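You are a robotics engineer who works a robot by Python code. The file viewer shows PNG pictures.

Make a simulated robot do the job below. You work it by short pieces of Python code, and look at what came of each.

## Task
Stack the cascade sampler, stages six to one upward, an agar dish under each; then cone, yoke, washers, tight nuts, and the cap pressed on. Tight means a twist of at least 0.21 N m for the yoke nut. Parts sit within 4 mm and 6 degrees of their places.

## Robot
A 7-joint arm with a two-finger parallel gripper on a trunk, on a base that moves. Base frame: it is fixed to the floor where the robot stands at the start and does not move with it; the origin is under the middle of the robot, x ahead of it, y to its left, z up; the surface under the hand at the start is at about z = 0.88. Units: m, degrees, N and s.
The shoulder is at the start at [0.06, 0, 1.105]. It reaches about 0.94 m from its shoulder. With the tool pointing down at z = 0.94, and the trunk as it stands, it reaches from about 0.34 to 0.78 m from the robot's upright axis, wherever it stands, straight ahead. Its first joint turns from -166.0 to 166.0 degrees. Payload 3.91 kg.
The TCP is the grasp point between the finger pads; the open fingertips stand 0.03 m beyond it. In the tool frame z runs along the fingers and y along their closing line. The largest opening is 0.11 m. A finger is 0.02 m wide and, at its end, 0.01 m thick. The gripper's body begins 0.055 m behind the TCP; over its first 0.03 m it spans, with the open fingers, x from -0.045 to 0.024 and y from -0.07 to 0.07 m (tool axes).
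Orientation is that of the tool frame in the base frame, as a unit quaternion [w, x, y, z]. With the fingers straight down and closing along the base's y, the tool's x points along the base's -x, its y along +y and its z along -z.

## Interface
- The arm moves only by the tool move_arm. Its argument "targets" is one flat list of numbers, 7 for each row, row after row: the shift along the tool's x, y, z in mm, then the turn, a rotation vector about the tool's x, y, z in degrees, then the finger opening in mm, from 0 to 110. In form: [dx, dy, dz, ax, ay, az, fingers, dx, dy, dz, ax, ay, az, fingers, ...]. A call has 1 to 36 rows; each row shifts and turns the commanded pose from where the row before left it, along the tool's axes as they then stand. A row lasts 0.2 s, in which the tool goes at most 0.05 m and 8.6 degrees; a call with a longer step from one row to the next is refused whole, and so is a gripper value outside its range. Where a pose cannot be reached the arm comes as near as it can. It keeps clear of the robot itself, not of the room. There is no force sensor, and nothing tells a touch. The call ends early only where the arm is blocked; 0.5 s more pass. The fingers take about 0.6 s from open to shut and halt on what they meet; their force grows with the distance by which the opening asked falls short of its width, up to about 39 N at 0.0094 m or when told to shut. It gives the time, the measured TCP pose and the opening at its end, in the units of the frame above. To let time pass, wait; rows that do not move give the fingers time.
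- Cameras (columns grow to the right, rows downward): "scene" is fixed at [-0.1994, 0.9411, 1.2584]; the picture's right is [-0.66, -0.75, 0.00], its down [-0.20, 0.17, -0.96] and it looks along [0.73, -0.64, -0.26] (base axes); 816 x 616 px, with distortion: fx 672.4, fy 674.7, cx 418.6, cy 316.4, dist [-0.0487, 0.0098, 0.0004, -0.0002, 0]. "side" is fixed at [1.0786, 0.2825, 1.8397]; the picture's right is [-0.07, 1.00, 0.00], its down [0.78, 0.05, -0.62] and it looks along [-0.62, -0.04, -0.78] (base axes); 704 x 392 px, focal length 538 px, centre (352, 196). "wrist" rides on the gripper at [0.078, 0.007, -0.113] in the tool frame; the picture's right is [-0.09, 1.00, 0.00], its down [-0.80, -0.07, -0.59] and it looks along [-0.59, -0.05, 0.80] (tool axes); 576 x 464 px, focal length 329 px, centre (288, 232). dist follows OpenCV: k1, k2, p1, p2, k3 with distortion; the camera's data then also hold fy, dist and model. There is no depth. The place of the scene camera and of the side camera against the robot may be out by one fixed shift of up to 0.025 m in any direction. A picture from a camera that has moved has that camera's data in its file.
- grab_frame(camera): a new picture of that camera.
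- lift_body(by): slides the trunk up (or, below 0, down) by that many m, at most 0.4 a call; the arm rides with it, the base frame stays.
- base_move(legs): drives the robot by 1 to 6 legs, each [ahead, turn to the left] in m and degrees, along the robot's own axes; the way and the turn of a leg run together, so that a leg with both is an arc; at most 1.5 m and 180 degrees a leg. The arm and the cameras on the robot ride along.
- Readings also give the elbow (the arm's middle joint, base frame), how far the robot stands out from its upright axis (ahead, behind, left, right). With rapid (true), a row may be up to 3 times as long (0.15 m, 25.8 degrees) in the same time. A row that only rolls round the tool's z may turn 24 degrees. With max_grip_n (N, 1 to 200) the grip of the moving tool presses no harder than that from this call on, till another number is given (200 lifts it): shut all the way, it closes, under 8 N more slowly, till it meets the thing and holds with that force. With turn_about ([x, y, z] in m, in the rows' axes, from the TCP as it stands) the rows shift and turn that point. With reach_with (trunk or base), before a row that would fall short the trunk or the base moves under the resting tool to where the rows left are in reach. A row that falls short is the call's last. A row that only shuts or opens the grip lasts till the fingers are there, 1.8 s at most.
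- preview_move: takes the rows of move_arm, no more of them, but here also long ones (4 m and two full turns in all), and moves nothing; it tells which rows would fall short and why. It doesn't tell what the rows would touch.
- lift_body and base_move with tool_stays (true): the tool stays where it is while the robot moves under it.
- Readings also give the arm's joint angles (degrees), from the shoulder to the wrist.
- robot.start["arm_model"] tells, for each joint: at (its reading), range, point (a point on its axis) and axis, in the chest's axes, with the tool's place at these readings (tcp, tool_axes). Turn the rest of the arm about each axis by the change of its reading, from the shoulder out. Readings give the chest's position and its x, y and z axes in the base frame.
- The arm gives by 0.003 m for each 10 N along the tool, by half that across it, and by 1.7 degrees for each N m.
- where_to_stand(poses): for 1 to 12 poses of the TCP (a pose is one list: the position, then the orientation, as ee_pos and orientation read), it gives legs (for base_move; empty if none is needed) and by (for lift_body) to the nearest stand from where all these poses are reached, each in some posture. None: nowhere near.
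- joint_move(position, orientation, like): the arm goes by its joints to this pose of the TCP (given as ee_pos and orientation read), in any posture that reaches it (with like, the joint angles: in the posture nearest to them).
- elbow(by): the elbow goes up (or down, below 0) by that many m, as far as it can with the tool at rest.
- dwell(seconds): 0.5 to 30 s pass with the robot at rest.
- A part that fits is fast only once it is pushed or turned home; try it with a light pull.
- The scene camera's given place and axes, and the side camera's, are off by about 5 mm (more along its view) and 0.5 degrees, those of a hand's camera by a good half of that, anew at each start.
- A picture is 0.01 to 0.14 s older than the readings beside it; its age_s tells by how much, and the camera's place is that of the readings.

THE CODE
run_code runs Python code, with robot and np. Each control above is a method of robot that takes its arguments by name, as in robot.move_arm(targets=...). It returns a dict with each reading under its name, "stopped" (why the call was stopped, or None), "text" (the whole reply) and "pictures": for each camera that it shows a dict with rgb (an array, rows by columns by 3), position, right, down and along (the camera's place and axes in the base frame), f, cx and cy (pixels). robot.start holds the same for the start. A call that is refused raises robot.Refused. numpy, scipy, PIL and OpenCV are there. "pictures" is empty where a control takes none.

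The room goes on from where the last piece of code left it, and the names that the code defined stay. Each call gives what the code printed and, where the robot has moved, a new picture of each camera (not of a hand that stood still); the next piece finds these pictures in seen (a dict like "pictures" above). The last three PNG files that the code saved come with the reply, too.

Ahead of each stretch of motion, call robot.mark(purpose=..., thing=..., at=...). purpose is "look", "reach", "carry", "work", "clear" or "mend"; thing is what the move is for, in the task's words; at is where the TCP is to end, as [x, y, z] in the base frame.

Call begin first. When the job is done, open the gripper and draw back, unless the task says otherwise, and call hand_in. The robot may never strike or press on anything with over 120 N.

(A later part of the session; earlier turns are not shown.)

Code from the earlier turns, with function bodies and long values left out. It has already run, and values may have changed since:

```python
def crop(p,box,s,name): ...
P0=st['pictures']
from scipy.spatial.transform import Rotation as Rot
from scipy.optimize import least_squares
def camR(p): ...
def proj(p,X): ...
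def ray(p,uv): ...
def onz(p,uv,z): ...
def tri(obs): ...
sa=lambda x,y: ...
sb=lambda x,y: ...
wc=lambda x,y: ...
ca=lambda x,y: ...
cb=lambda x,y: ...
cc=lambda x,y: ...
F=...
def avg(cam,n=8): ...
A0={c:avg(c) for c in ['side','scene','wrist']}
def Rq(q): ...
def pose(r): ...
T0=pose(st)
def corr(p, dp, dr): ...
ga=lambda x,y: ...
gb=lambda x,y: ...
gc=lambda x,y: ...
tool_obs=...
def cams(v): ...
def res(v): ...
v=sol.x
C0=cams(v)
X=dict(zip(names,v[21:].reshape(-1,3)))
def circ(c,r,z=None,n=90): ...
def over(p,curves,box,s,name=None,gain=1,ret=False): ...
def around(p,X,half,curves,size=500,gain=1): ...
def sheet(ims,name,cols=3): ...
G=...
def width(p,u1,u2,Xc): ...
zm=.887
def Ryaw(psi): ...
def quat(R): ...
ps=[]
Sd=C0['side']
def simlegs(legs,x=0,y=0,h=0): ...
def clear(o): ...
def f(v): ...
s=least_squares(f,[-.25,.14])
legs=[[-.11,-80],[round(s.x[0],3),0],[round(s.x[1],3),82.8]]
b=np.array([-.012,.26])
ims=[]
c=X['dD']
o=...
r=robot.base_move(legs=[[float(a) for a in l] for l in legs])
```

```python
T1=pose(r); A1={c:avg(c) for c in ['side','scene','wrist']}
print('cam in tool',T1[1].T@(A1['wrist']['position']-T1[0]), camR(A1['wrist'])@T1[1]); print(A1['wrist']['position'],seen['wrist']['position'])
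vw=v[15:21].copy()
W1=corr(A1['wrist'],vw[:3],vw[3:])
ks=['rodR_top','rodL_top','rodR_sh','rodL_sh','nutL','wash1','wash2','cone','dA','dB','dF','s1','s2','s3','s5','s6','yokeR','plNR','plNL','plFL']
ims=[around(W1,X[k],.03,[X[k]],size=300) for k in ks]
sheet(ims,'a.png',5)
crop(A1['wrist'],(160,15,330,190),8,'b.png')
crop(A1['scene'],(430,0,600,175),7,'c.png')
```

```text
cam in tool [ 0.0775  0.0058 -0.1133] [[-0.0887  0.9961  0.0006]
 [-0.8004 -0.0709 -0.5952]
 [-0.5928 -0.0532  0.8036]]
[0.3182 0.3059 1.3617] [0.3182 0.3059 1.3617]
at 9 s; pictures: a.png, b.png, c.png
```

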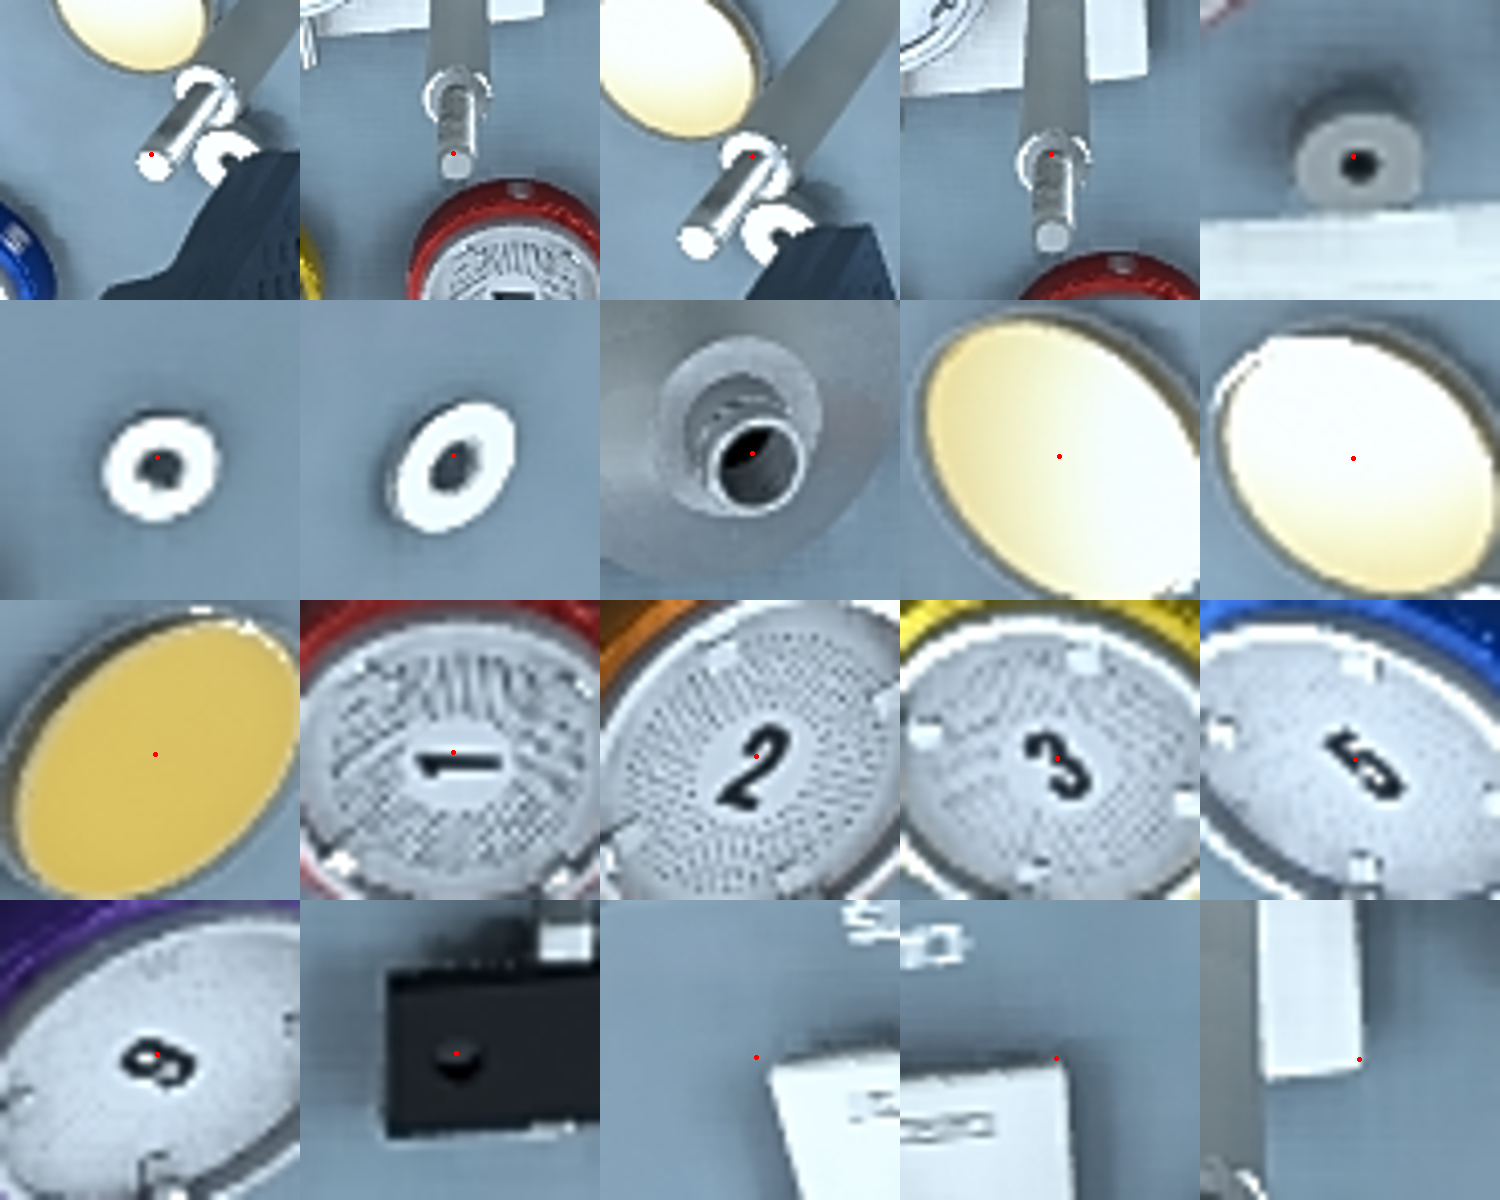

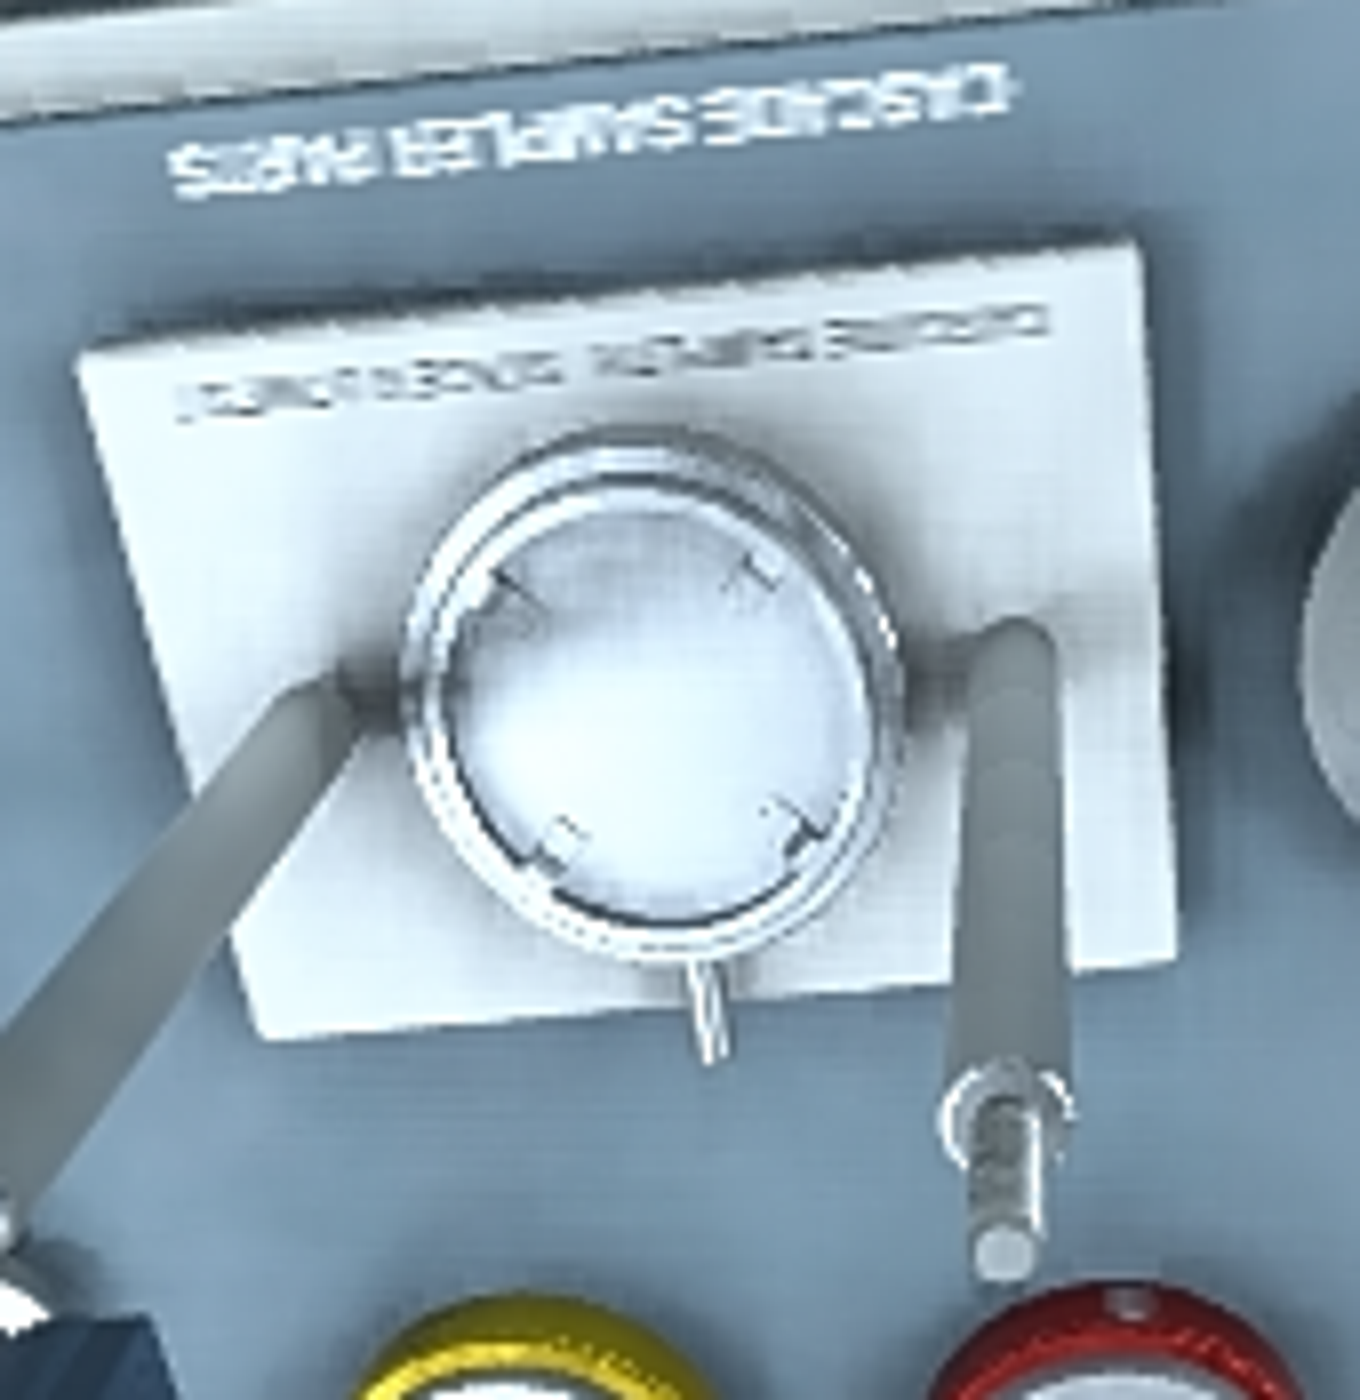

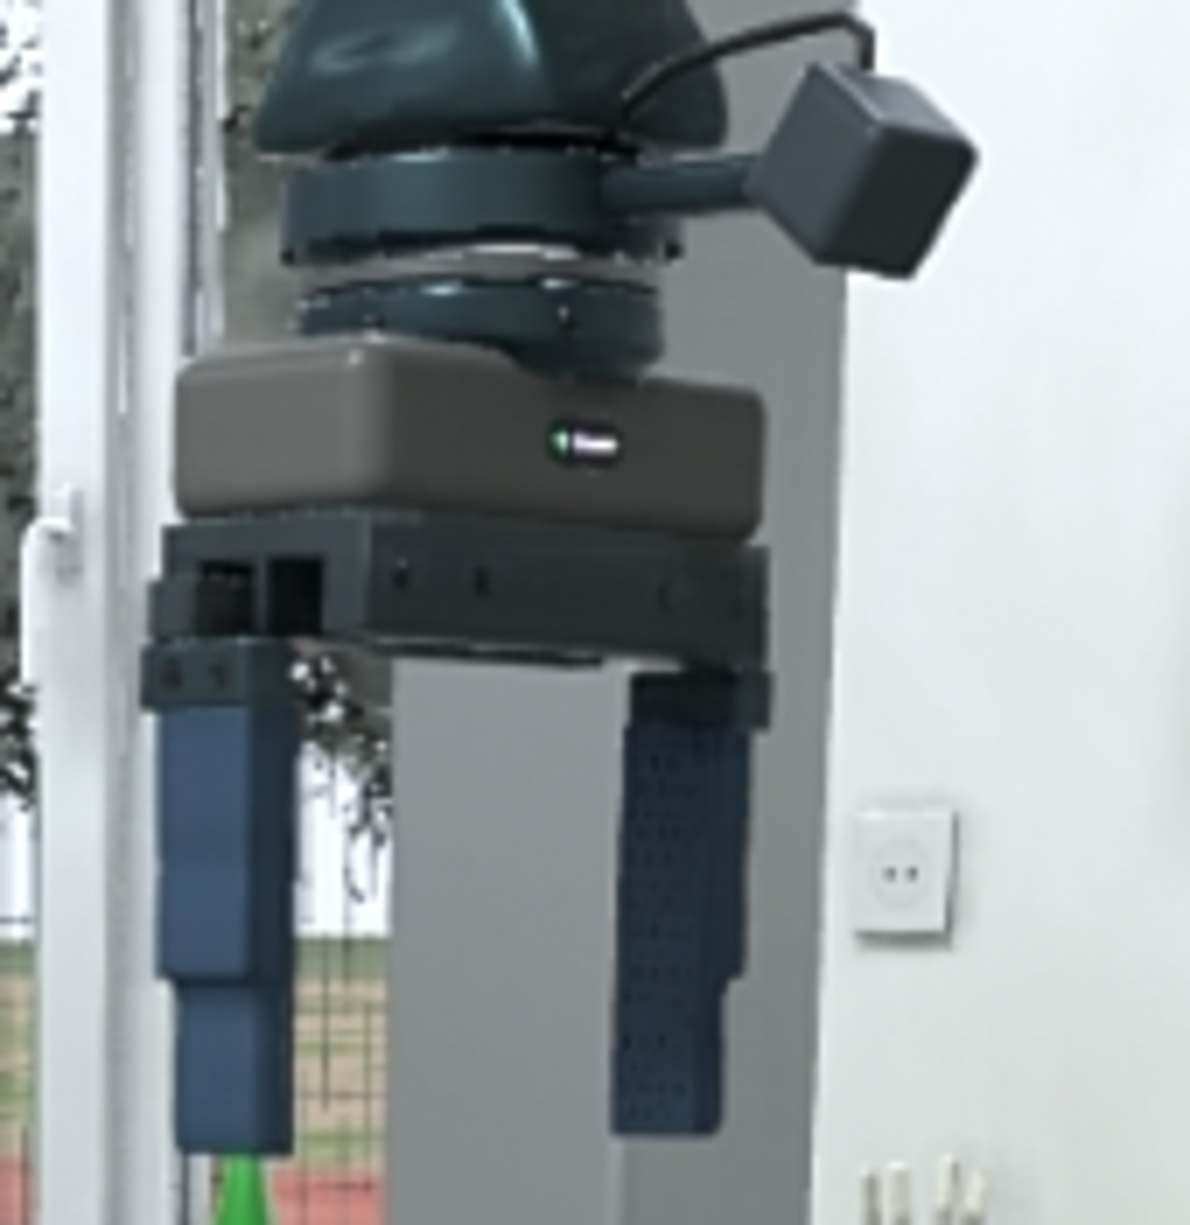

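```python
def tile2uv(p,Xc,half,size,xy):
    u=proj(p,Xc)[0]; dist=(np.array(Xc)-p['position'])@p['along']; h=max(8,half*p['f']/dist)
    return np.array([int(u[0]-h),int(u[1]-h)])+(np.array(xy)%size)/(size/int(2*h))
clicks={'rodR_top':(156,163),'rodL_top':(455,163),'rodR_sh':(756,164),'rodL_sh':(1053,163),'nutL':(1359,164),'wash1':(160,467),'wash2':(454,466),'cone':(757,463),
's1':(458,763),'s2':(754,766),'s3':(1059,766),'s5':(1363,767),'s6':(158,1062),'yokeR':(459,1060),'plNR':(768,1068),'plNL':(1063,1062),'plFL':(1363,1067)}
OBS=[]  # (view, name, uv, sigma)
for k,o in list(F.items())+list(G.items()):
    for c,uv in o.items(): OBS.append((c if c!='wrist' else 'w0',k,np.array(uv),.8 if k.startswith(('pl','mat')) else (.6 if k in G else .4)))
for k,xy in clicks.items(): OBS.append(('w1',k,tile2uv(W1,X[k],.03,300,xy),.8 if k.startswith('pl') else (.6 if k in G else .4)))
OBS.append(('w1','plFR',np.array([160+263/8,15+1040/8]),.8))
gd=lambda x,y:(430+x/7,y/7)
TOBS=[('w0',c if c!='wrist' else 'w0',np.array(x),np.array(uv),s) for c,x,uv,s in tool_obs]
TOBS+=[('w1','scene',np.array((0,.06,.03)),np.array(gd(234,1152)),1),('w1','scene',np.array((0,-.06,.03)),np.array(gd(666,1134)),1)]
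VIEWS={'w0':(T0,P0['wrist']),'w1':(T1,A1['wrist'])}
def nominalHE():
    ts=[T[1].T@(p['position']-T[0]) for T,p in VIEWS.values()]; Rs=Rot.from_matrix([camR(p)@T[1] for T,p in VIEWS.values()]).mean().as_matrix()
    return np.mean(ts,0),Rs
HEt,HER=nominalHE(); print(HEt,HER)
def wcam(T,he,rgb=None):
    R=Rot.from_rotvec(he[3:]).as_matrix()@HER; t=HEt+HER.T@he[:3]; Rw=R@T[1].T
    return dict(position=T[0]+T[1]@t,right=Rw[0],down=Rw[1],along=Rw[2],f=329.4,cx=288.,cy=232.,rgb=rgb)
def fuse(T,p):
    R2=camR(p).T@HER; R=Rot.from_matrix([T[1],R2]).mean().as_matrix()
    return (T[0]+p['position']-R@HEt)/2,R
groups=[['matFR','matNR','matFL','matNL'],['dA','dB','dC','dD','dE','dF'],['nutR','nutL'],['wash1','wash2'],['yokeR','yokeL','yokeC'],['rodR_top','rodL_top'],['rodR_sh','rodL_sh'],['plNR','plNL','plFR','plFL'],list(G)]
def BA(verbose=True):
    global X,C0,HE,TV
    names=sorted({o[1] for o in OBS}); vs=list(VIEWS); nv=len(vs); TF={k:fuse(*VIEWS[k]) for k in vs}
    def unpack(v):
        C={}
        for i,c in enumerate(['scene','side']):
            C[c]=corr(P0[c],v[3+6*i:6+6*i],v[6+6*i:9+6*i]); C[c]['position']=C[c]['position']+v[:3]
        TT={}
        for i,k in enumerate(vs):
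            d=v[21+6*i:27+6*i]; TT[k]=(TF[k][0]+d[:3],Rot.from_rotvec(d[3:]).as_matrix()@TF[k][1]); C[k]=wcam(TT[k],v[15:21],VIEWS[k][1]['rgb'])
        return C,TT,dict(zip(names,v[21+6*nv:].reshape(-1,3)))
    def res(v):
        C,TT,Y=unpack(v); r=[v[:3]/.015]
        for i,s in enumerate([1,1,.6]): r+=[v[3+6*i:6+6*i]/(np.array([.003,.003,.007])*s), v[6+6*i:9+6*i]/(np.radians(.35)*s)]
        for i in range(nv): r+=[v[21+6*i:24+6*i]/.0006,v[24+6*i:27+6*i]/np.radians(.08)]
        for c in C:
            oo=[o for o in OBS if o[0]==c]
            if oo: r.append(((proj(C[c],np.array([Y[o[1]] for o in oo]))-np.array([o[2] for o in oo]))/np.array([o[3] for o in oo])[:,None]).ravel())
        for w,c,x,uv,s in TOBS: r.append((proj(C[c],TT[w][0]+TT[w][1]@x)[0]-uv)/s)
        for g in groups:
            z=np.array([Y[k][2] for k in g if k in Y]); r.append((z-z.mean())/.0003)
        r.append((Y['rodR_top']-Y['rodR_sh'])[:2]/.0003); r.append((Y['rodL_top']-Y['rodL_sh'])[:2]/.0003)
        return np.concatenate(r)
    sol=least_squares(res,np.r_[np.zeros(21+6*nv),np.array([X[k] for k in names]).ravel()],x_scale=.01,loss='soft_l1')
    C,TV,Y=unpack(sol.x); X.update(Y); HE=sol.x[15:21].copy(); C0=C
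    for c in ['scene','side']: C0[c]['rgb']=A0[c]['rgb']
    cov=np.linalg.inv(sol.jac.T@sol.jac); sd=np.sqrt(np.diag(cov))
    print('cost',sol.cost,len(sol.fun),'HE',HE[:3],np.degrees(HE[3:]),'sd',sd[15:18],np.degrees(sd[18:21]))
    for i,k in enumerate(vs): print(k,sol.x[21+6*i:24+6*i],np.degrees(sol.x[24+6*i:27+6*i]))
    if verbose:
        for i,k in enumerate(names): print(k,Y[k],(sd[21+6*nv+3*i:24+6*nv+3*i]*1000).round(1),[(o[0],*(proj(C[o[0]],Y[k])[0]-o[2]).round(1).tolist()) for o in OBS if o[1]==k])
BA()
```

```text
[ 0.0785  0.0067 -0.1134] [[-0.0882  0.9961  0.0005]
 [-0.8001 -0.0705 -0.5957]
 [-0.5934 -0.053   0.8032]]
cost 23.984509168628257 290 HE [-0.0007  0.0007 -0.0063] [ 0.0314  0.0659 -0.0284] sd [0.0006 0.0006 0.0008] [0.1227 0.1127 0.1085]
w0 [0.0002 0.0002 0.0002] [ 0.0185 -0.0182  0.0166]
w1 [-0.0003 -0.0002 -0.0002] [-0.025   0.0174 -0.0261]
cap [0.3736 0.6747 0.9042] [1.6 1.9 1.6] [('side', 0.3, 0.1), ('scene', 0.1, -0.0)]
cone [0.4326 0.3874 0.9612] [1.  1.1 1.3] [('side', 0.1, -0.1), ('scene', -0.1, 0.0), ('w1', -0.1, -0.0)]
dA [0.4089 0.0304 0.8966] [1.  1.  1.5] [('side', -0.1, -0.1), ('w0', 0.1, 0.2), ('scene', 0.1, 0.4)]
dB [0.4897 0.0691 0.8966] [1.1 1.  1.5] [('side', -0.1, -0.2), ('w0', -0.1, -0.1), ('scene', -0.4, -0.0)]
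dC [ 0.5538 -0.1525  0.8966] [1.4 1.5 1.5] [('side', -0.0, -0.2), ('w0', 0.0, 0.2), ('scene', 0.0, 0.1)]
dD [0.6636 0.096  0.8966] [1.5 1.1 1.5] [('side', 0.1, -0.1), ('w0', -0.0, 0.1)]
dE [0.5627 0.5096 0.8966] [1.5 1.6 1.5] [('side', -0.1, 0.0), ('scene', -0.1, 0.1)]
dF [0.4437 0.6289 0.8966] [1.5 1.8 1.5] [('side', -0.1, -0.1), ('scene', -0.1, -0.0)]
matFL [0.682  0.7274 0.8867] [2.2 2.4 1.7] [('side', 0.0, 0.1), ('scene', 0.1, 0.3)]
matFR [ 0.7217 -0.1872  0.8867] [2.1 2.  1.7] [('side', -0.0, -0.2), ('w0', -0.3, -0.3), ('scene', -0.8, -0.5)]
matNL [0.3213 0.7115 0.8867] [2.2 2.2 1.7] [('side', -0.6, -1.1), ('scene', -0.4, -0.2)]
matNR [ 0.3667 -0.2032  0.8868] [1.4 1.9 1.7] [('side', 0.2, 0.3), ('w0', -0.1, 0.2), ('scene', 0.2, 0.7)]
nutL [0.6724 0.3639 0.9041] [1.5 1.3 1.6] [('side', 0.1, 0.1), ('w0', 0.1, 0.0), ('scene', 0.1, 0.0), ('w1', -0.2, -0.0)]
nutR [0.5517 0.0908 0.9041] [1.2 1.  1.6] [('side', 0.1, 0.2), ('w0', -0.1, -0.1), ('scene', 0.0, -0.2)]
plFL [0.4856 0.3254 0.9021] [1.3 1.2 1.6] [('side', 0.2, 0.2), ('w0', -0.2, -0.2), ('w1', 0.0, 0.0)]
plFR [0.4934 0.157  0.9021] [1.3 1.1 1.6] [('side', 0.2, 0.8), ('w0', 0.1, 0.0), ('w1', -0.3, -0.3)]
plNL [0.3722 0.3195 0.902 ] [1.2 1.1 1.6] [('side', -0.2, 0.2), ('w0', 0.2, -0.9), ('scene', -0.3, -0.5), ('w1', -0.3, 0.5)]
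plNR [0.3806 0.151  0.9021] [1.1 1.2 1.6] [('side', -0.2, 0.3), ('w0', 1.0, 0.4), ('scene', 0.4, 0.5), ('w1', -0.5, -0.0)]
rodL_sh [0.4326 0.2982 1.0933] [0.8 0.8 1. ] [('side', -0.2, 0.5), ('scene', 0.6, -0.2), ('w1', 0.1, 0.1)]
rodL_top [0.4326 0.298  1.1248] [0.8 0.8 0.9] [('side', 0.1, -0.1), ('scene', -0.1, 0.2), ('w1', 0.1, -0.1)]
rodR_sh [0.4382 0.1785 1.0934] [0.8 0.7 0.9] [('side', 0.0, -0.0), ('w0', -0.1, -0.3), ('scene', -0.0, -0.1), ('w1', 0.1, 0.1)]
rodR_top [0.4381 0.1785 1.1246] [0.8 0.7 0.9] [('side', -0.2, -0.6), ('w0', 0.1, 0.6), ('scene', -0.1, 0.4), ('w1', -0.1, -0.1)]
s1 [0.5965 0.3115 0.9106] [1.3 1.2 1.5] [('side', 0.3, 0.0), ('w0', -0.2, -0.2), ('scene', -0.2, -0.7), ('w1', -0.1, -0.2)]
s2 [0.4649 0.5214 0.9106] [1.3 1.5 1.5] [('side', -0.1, 0.2), ('scene', 0.2, 0.0), ('w1', 0.3, 0.1)]
s3 [0.5954 0.1923 0.9106] [1.4 1.2 1.5] [('side', 0.2, 0.3), ('scene', 0.6, -0.2), ('w1', 0.2, 0.0)]
s4 [ 0.4331 -0.0696  0.9106] [1.2 1.5 1.5] [('side', 1.1, -0.0), ('w0', -0.5, 0.1), ('scene', -0.1, 0.0)]
s5 [ 0.6014 -0.0453  0.9106] [1.4 1.3 1.5] [('side', -0.0, 0.3), ('w0', 0.2, -0.1), ('scene', 0.2, -0.1), ('w1', -0.0, -0.0)]
s6 [0.611  0.6597 0.9107] [1.7 2.  1.5] [('side', -0.3, -0.0), ('scene', -0.1, 0.1), ('w1', 0.0, 0.0)]
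wash1 [0.5482 0.3882 0.8929] [1.2 1.2 1.5] [('side', 0.1, 0.0), ('w0', -0.1, 0.0), ('scene', 0.0, -0.1), ('w1', 0.0, -0.1)]
wash2 [0.3655 0.5755 0.8929] [1.3 1.6 1.5] [('side', -0.0, 0.1), ('scene', 0.0, 0.0), ('w1', 0.0, 0.0)]
yokeC [0.6337 0.4803 0.908 ] [1.5 1.5 1.5] [('side', -0.0, 0.0), ('scene', -0.0, 0.0)]
yokeL [0.6308 0.5402 0.908 ] [1.6 1.7 1.5] [('side', 0.1, 0.1), ('scene', 0.1, 0.1)]
yokeR [0.636  0.4209 0.9079] [1.4 1.3 1.5] [('side', -0.2, -0.2), ('w0', 0.1, 0.1), ('scene', -0.0, 0.1), ('w1', 0.0, 0.1)]
at 9 s; pictures: none, as the robot has not moved
```

```python
PSI=50.7
CMD=dict(p=TV['w1'][0].copy(),psi=2.75,w=110.)
LOG=[]
def plan(wps,acc=.6,start=None):
    """wps: dicts p, [psi], [w], [v], [r]; smooth path with rounded corners, sampled each 0.2 s"""
    c=dict(start or CMD); pts=[np.r_[c['p'],c['psi'],c['w']]]; vs=[]; rs=[]
    for w in wps:
        l=pts[-1]; pts.append(np.r_[w.get('p',l[:3]),w.get('psi',l[3]),w.get('w',l[4])]); vs.append(w.get('v',.24)); rs.append(w.get('r',.04))
    pts=np.array(pts); sc=np.array([1,1,1,.24/41,0.]); L=np.maximum(np.linalg.norm(np.diff(pts[:,:3],axis=0),axis=1),1e-6)
    D=[];V=[]; cur=pts[0]
    def line(a,b,v):
        n=max(2,int(np.linalg.norm((b-a)*sc)/.0005))
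        for t in np.linspace(0,1,n,endpoint=False): D.append(a+(b-a)*t); V.append(v)
    for i in range(1,len(pts)):
        if i<len(pts)-1:
            r1=min(rs[i-1],L[i-1]*(.5 if i>1 else .9)); r2=min(rs[i-1],L[i]*(.5 if i<len(pts)-2 else .9))
            a=pts[i]+(pts[i-1]-pts[i])*r1/L[i-1]; b=pts[i]+(pts[i+1]-pts[i])*r2/L[i]
            line(cur,a,vs[i-1])
            for t in np.linspace(0,1,max(4,int((r1+r2)/.0005)),endpoint=False): D.append((1-t)**2*a+2*t*(1-t)*pts[i]+t*t*b); V.append(vs[i-1]*(1-t)+vs[i]*t)
            cur=b
        else: line(cur,pts[i],vs[i-1])
    D.append(pts[-1]);V.append(0); D=np.array(D);V=np.array(V)
    dd=np.diff(D,axis=0); ds=np.maximum(np.maximum(np.linalg.norm(dd[:,:3],axis=1),np.abs(dd[:,3])*sc[3]),1e-9); V[0]=0
    for i in range(1,len(V)): V[i]=min(V[i],np.sqrt(V[i-1]**2+2*acc*ds[i-1]))
    for i in range(len(V)-2,-1,-1): V[i]=min(V[i],np.sqrt(V[i+1]**2+2*acc*ds[i]))
    t=np.r_[0,np.cumsum(2*ds/np.maximum(V[1:]+V[:-1],1e-6))]; n=max(1,int(np.ceil(t[-1]/.2)))
    tt=np.arange(1,n+1)*t[-1]/n
    return np.stack([np.interp(tt,t,D[:,j]) for j in range(5)],1)
def torows(S):
    p=CMD['p'].copy();psi=CMD['psi'];rows=[]
    for s in S:
        d=Ryaw(psi).T@(s[:3]-p)*1000; rows+= [*d,0,0,-(s[3]-psi),min(110,max(0,s[4]))]; p=s[:3];psi=s[3]
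    return [float(round(a,4)) for a in rows]
def yawof(R): return np.degrees(np.arctan2(-R[1,0],-R[0,0]))
def run(S,**kw):
    global last
    S=np.array(S)
    for i in range(0,len(S),36):
        s=S[i:i+36]; last=robot.move_arm(targets=torows(s),**kw)
        CMD.update(p=s[-1,:3].copy(),psi=float(s[-1,3]),w=float(s[-1,4]))
        T=pose(last); e=T[0]-CMD['p']; er=np.degrees(Rot.from_matrix(T[1]@Ryaw(CMD['psi']).T).as_rotvec())
        LOG.append((last['time'],CMD['p'].copy(),CMD['psi'],e,er))
        print('t',last['time'],'rows',len(s),'cmd',CMD['p'],round(CMD['psi'],1),'err mm',(e*1000).round(1),'deg',er.round(2),'width',last['width'],'stopped',last['stopped'],'q',last['joint angles'])
        if last['stopped']: print(last['text']); raise RuntimeError('stopped')
    return last
def hold(w,n=1,S=None):
    b=np.r_[CMD['p'],CMD['psi'],w] if S is None else np.r_[S[-1][:4],w]
    H=np.tile(b,(n,1)); return H if S is None else np.vstack([S,H])
def look(n=4):
    p=avg('wrist',n); T=pose(last); Tf=fuse(T,p); q=wcam(Tf,HE,p['rgb']); q['T']=Tf; q['raw']=(T,p); return q
def fixed(c,n=6):
    q=dict(C0[c]); q['rgb']=avg(c,n)['rgb']; return q
def P(c,z): return np.array([c[0],c[1],z])
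S=plan([dict(p=P(X['dF'],1.04),psi=PSI,w=76,r=.06),dict(p=P(X['dF'],.965))])
print(S.round(3)); print(robot.preview_move(targets=torows(S))['text'])
robot.mark(purpose="reach",thing="agar dish",at=[float(a) for a in P(X['dF'],.924)])
run(S); print(last['text'])
```

```text
[[  0.397   0.312   1.242   4.1   109.042]
 [  0.402   0.34    1.225   8.152 106.17 ]
 [  0.407   0.378   1.2    13.79  102.172]
 [  0.413   0.417   1.176  19.439  98.166]
 [  0.418   0.455   1.151  25.089  94.16 ]
 [  0.424   0.493   1.127  30.738  90.154]
 [  0.43    0.532   1.102  36.388  86.148]
 [  0.435   0.57    1.078  42.037  82.142]
 [  0.44    0.605   1.049  47.234  78.457]
 [  0.443   0.626   1.009  50.225  76.337]
 [  0.444   0.629   0.976  50.7    76.   ]
 [  0.444   0.629   0.965  50.7    76.   ]]
every row is in reach
t 12.0 rows 12 cmd [0.4437 0.6289 0.965 ] 50.7 err mm [1.5 1.9 0.1] deg [-0.2   0.16 -0.13] width 0.0769 stopped None q [-24.7, 39.8, 22.1, 95.3, -18.7, 48.8, 6.8]
time: 12.0
ee_pos: [0.4452, 0.6308, 0.9651]
orientation: [-0.002, -0.427, 0.904, -0.001]
width: 0.0769
joint angles: [-24.7, 39.8, 22.1, 95.3, -18.7, 48.8, 6.8]
elbow: [0.2789, 0.3967, 1.373]
joints allow a turn about the tool's z of: [220.0, -210.0]
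trunk travel left (down, up): [-0.55, 0.06]
robot x, y, heading: [-0.0129, 0.2592, 2.6]
stands out: [0.533, 0.259, 0.412, 0.258]
chest position: [-0.0125, 0.2575, 1.104]
chest axes: [[0.9989, 0.0471, -0.0001], [-0.0471, 0.9989, -0.0002], [0.0001, 0.0002, 1.0]]
at 12 s; pictures: scene, wrist, side
```

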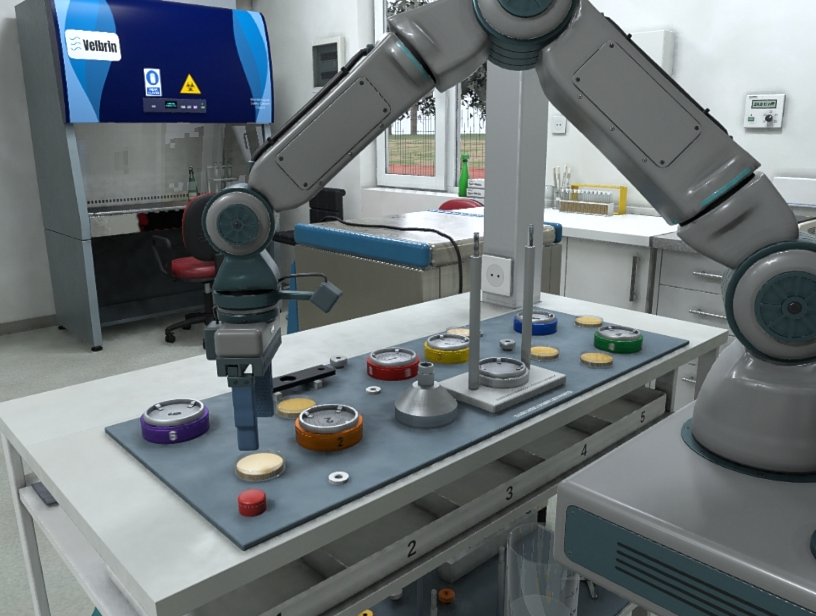

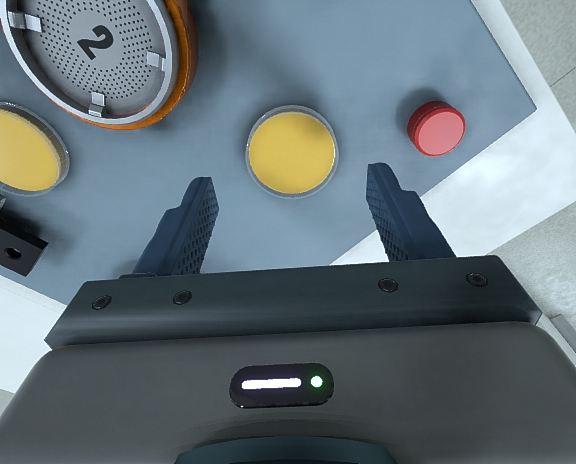

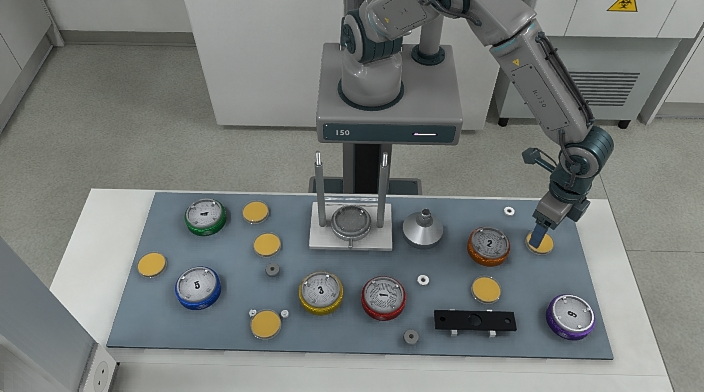

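```python
W2=look(8); Sc=fixed('scene'); print(W2['T'][0],yawof(W2['T'][1]),W2['raw'][0][0])
c=X['dF']; s=X['s2']
over(W2,[circ(c,.0275,zm+.0135),circ(c,.026),X['cap'],circ(X['cap'],.014)],(180,80,480,240),5,'a.png')
over(W2,[X['s2'],circ(s,.036,zm+.0295),circ(X['dE'],.026),X['yokeL']],(0,0,210,280),5.5,'b.png')
T=W2['T']
def fing(T,w):
    out=[]
    for sg in (1,-1):
        pts=[(x,sg*(w/2+y),.03) for x,y in [(.01,0),(-.01,0),(.01,.01),(-.01,.01)]]
        out.append(np.array([T[0]+T[1]@np.array(q) for q in pts]))
    return out
over(Sc,fing(T,.0769),(190,330,310,500),8,'c.png',gain=1.3)
```

```text
[0.445  0.6311 0.9648] 50.54090696794409 [0.4452 0.6308 0.9651]
at 12 s; pictures: a.png, b.png, c.png
```

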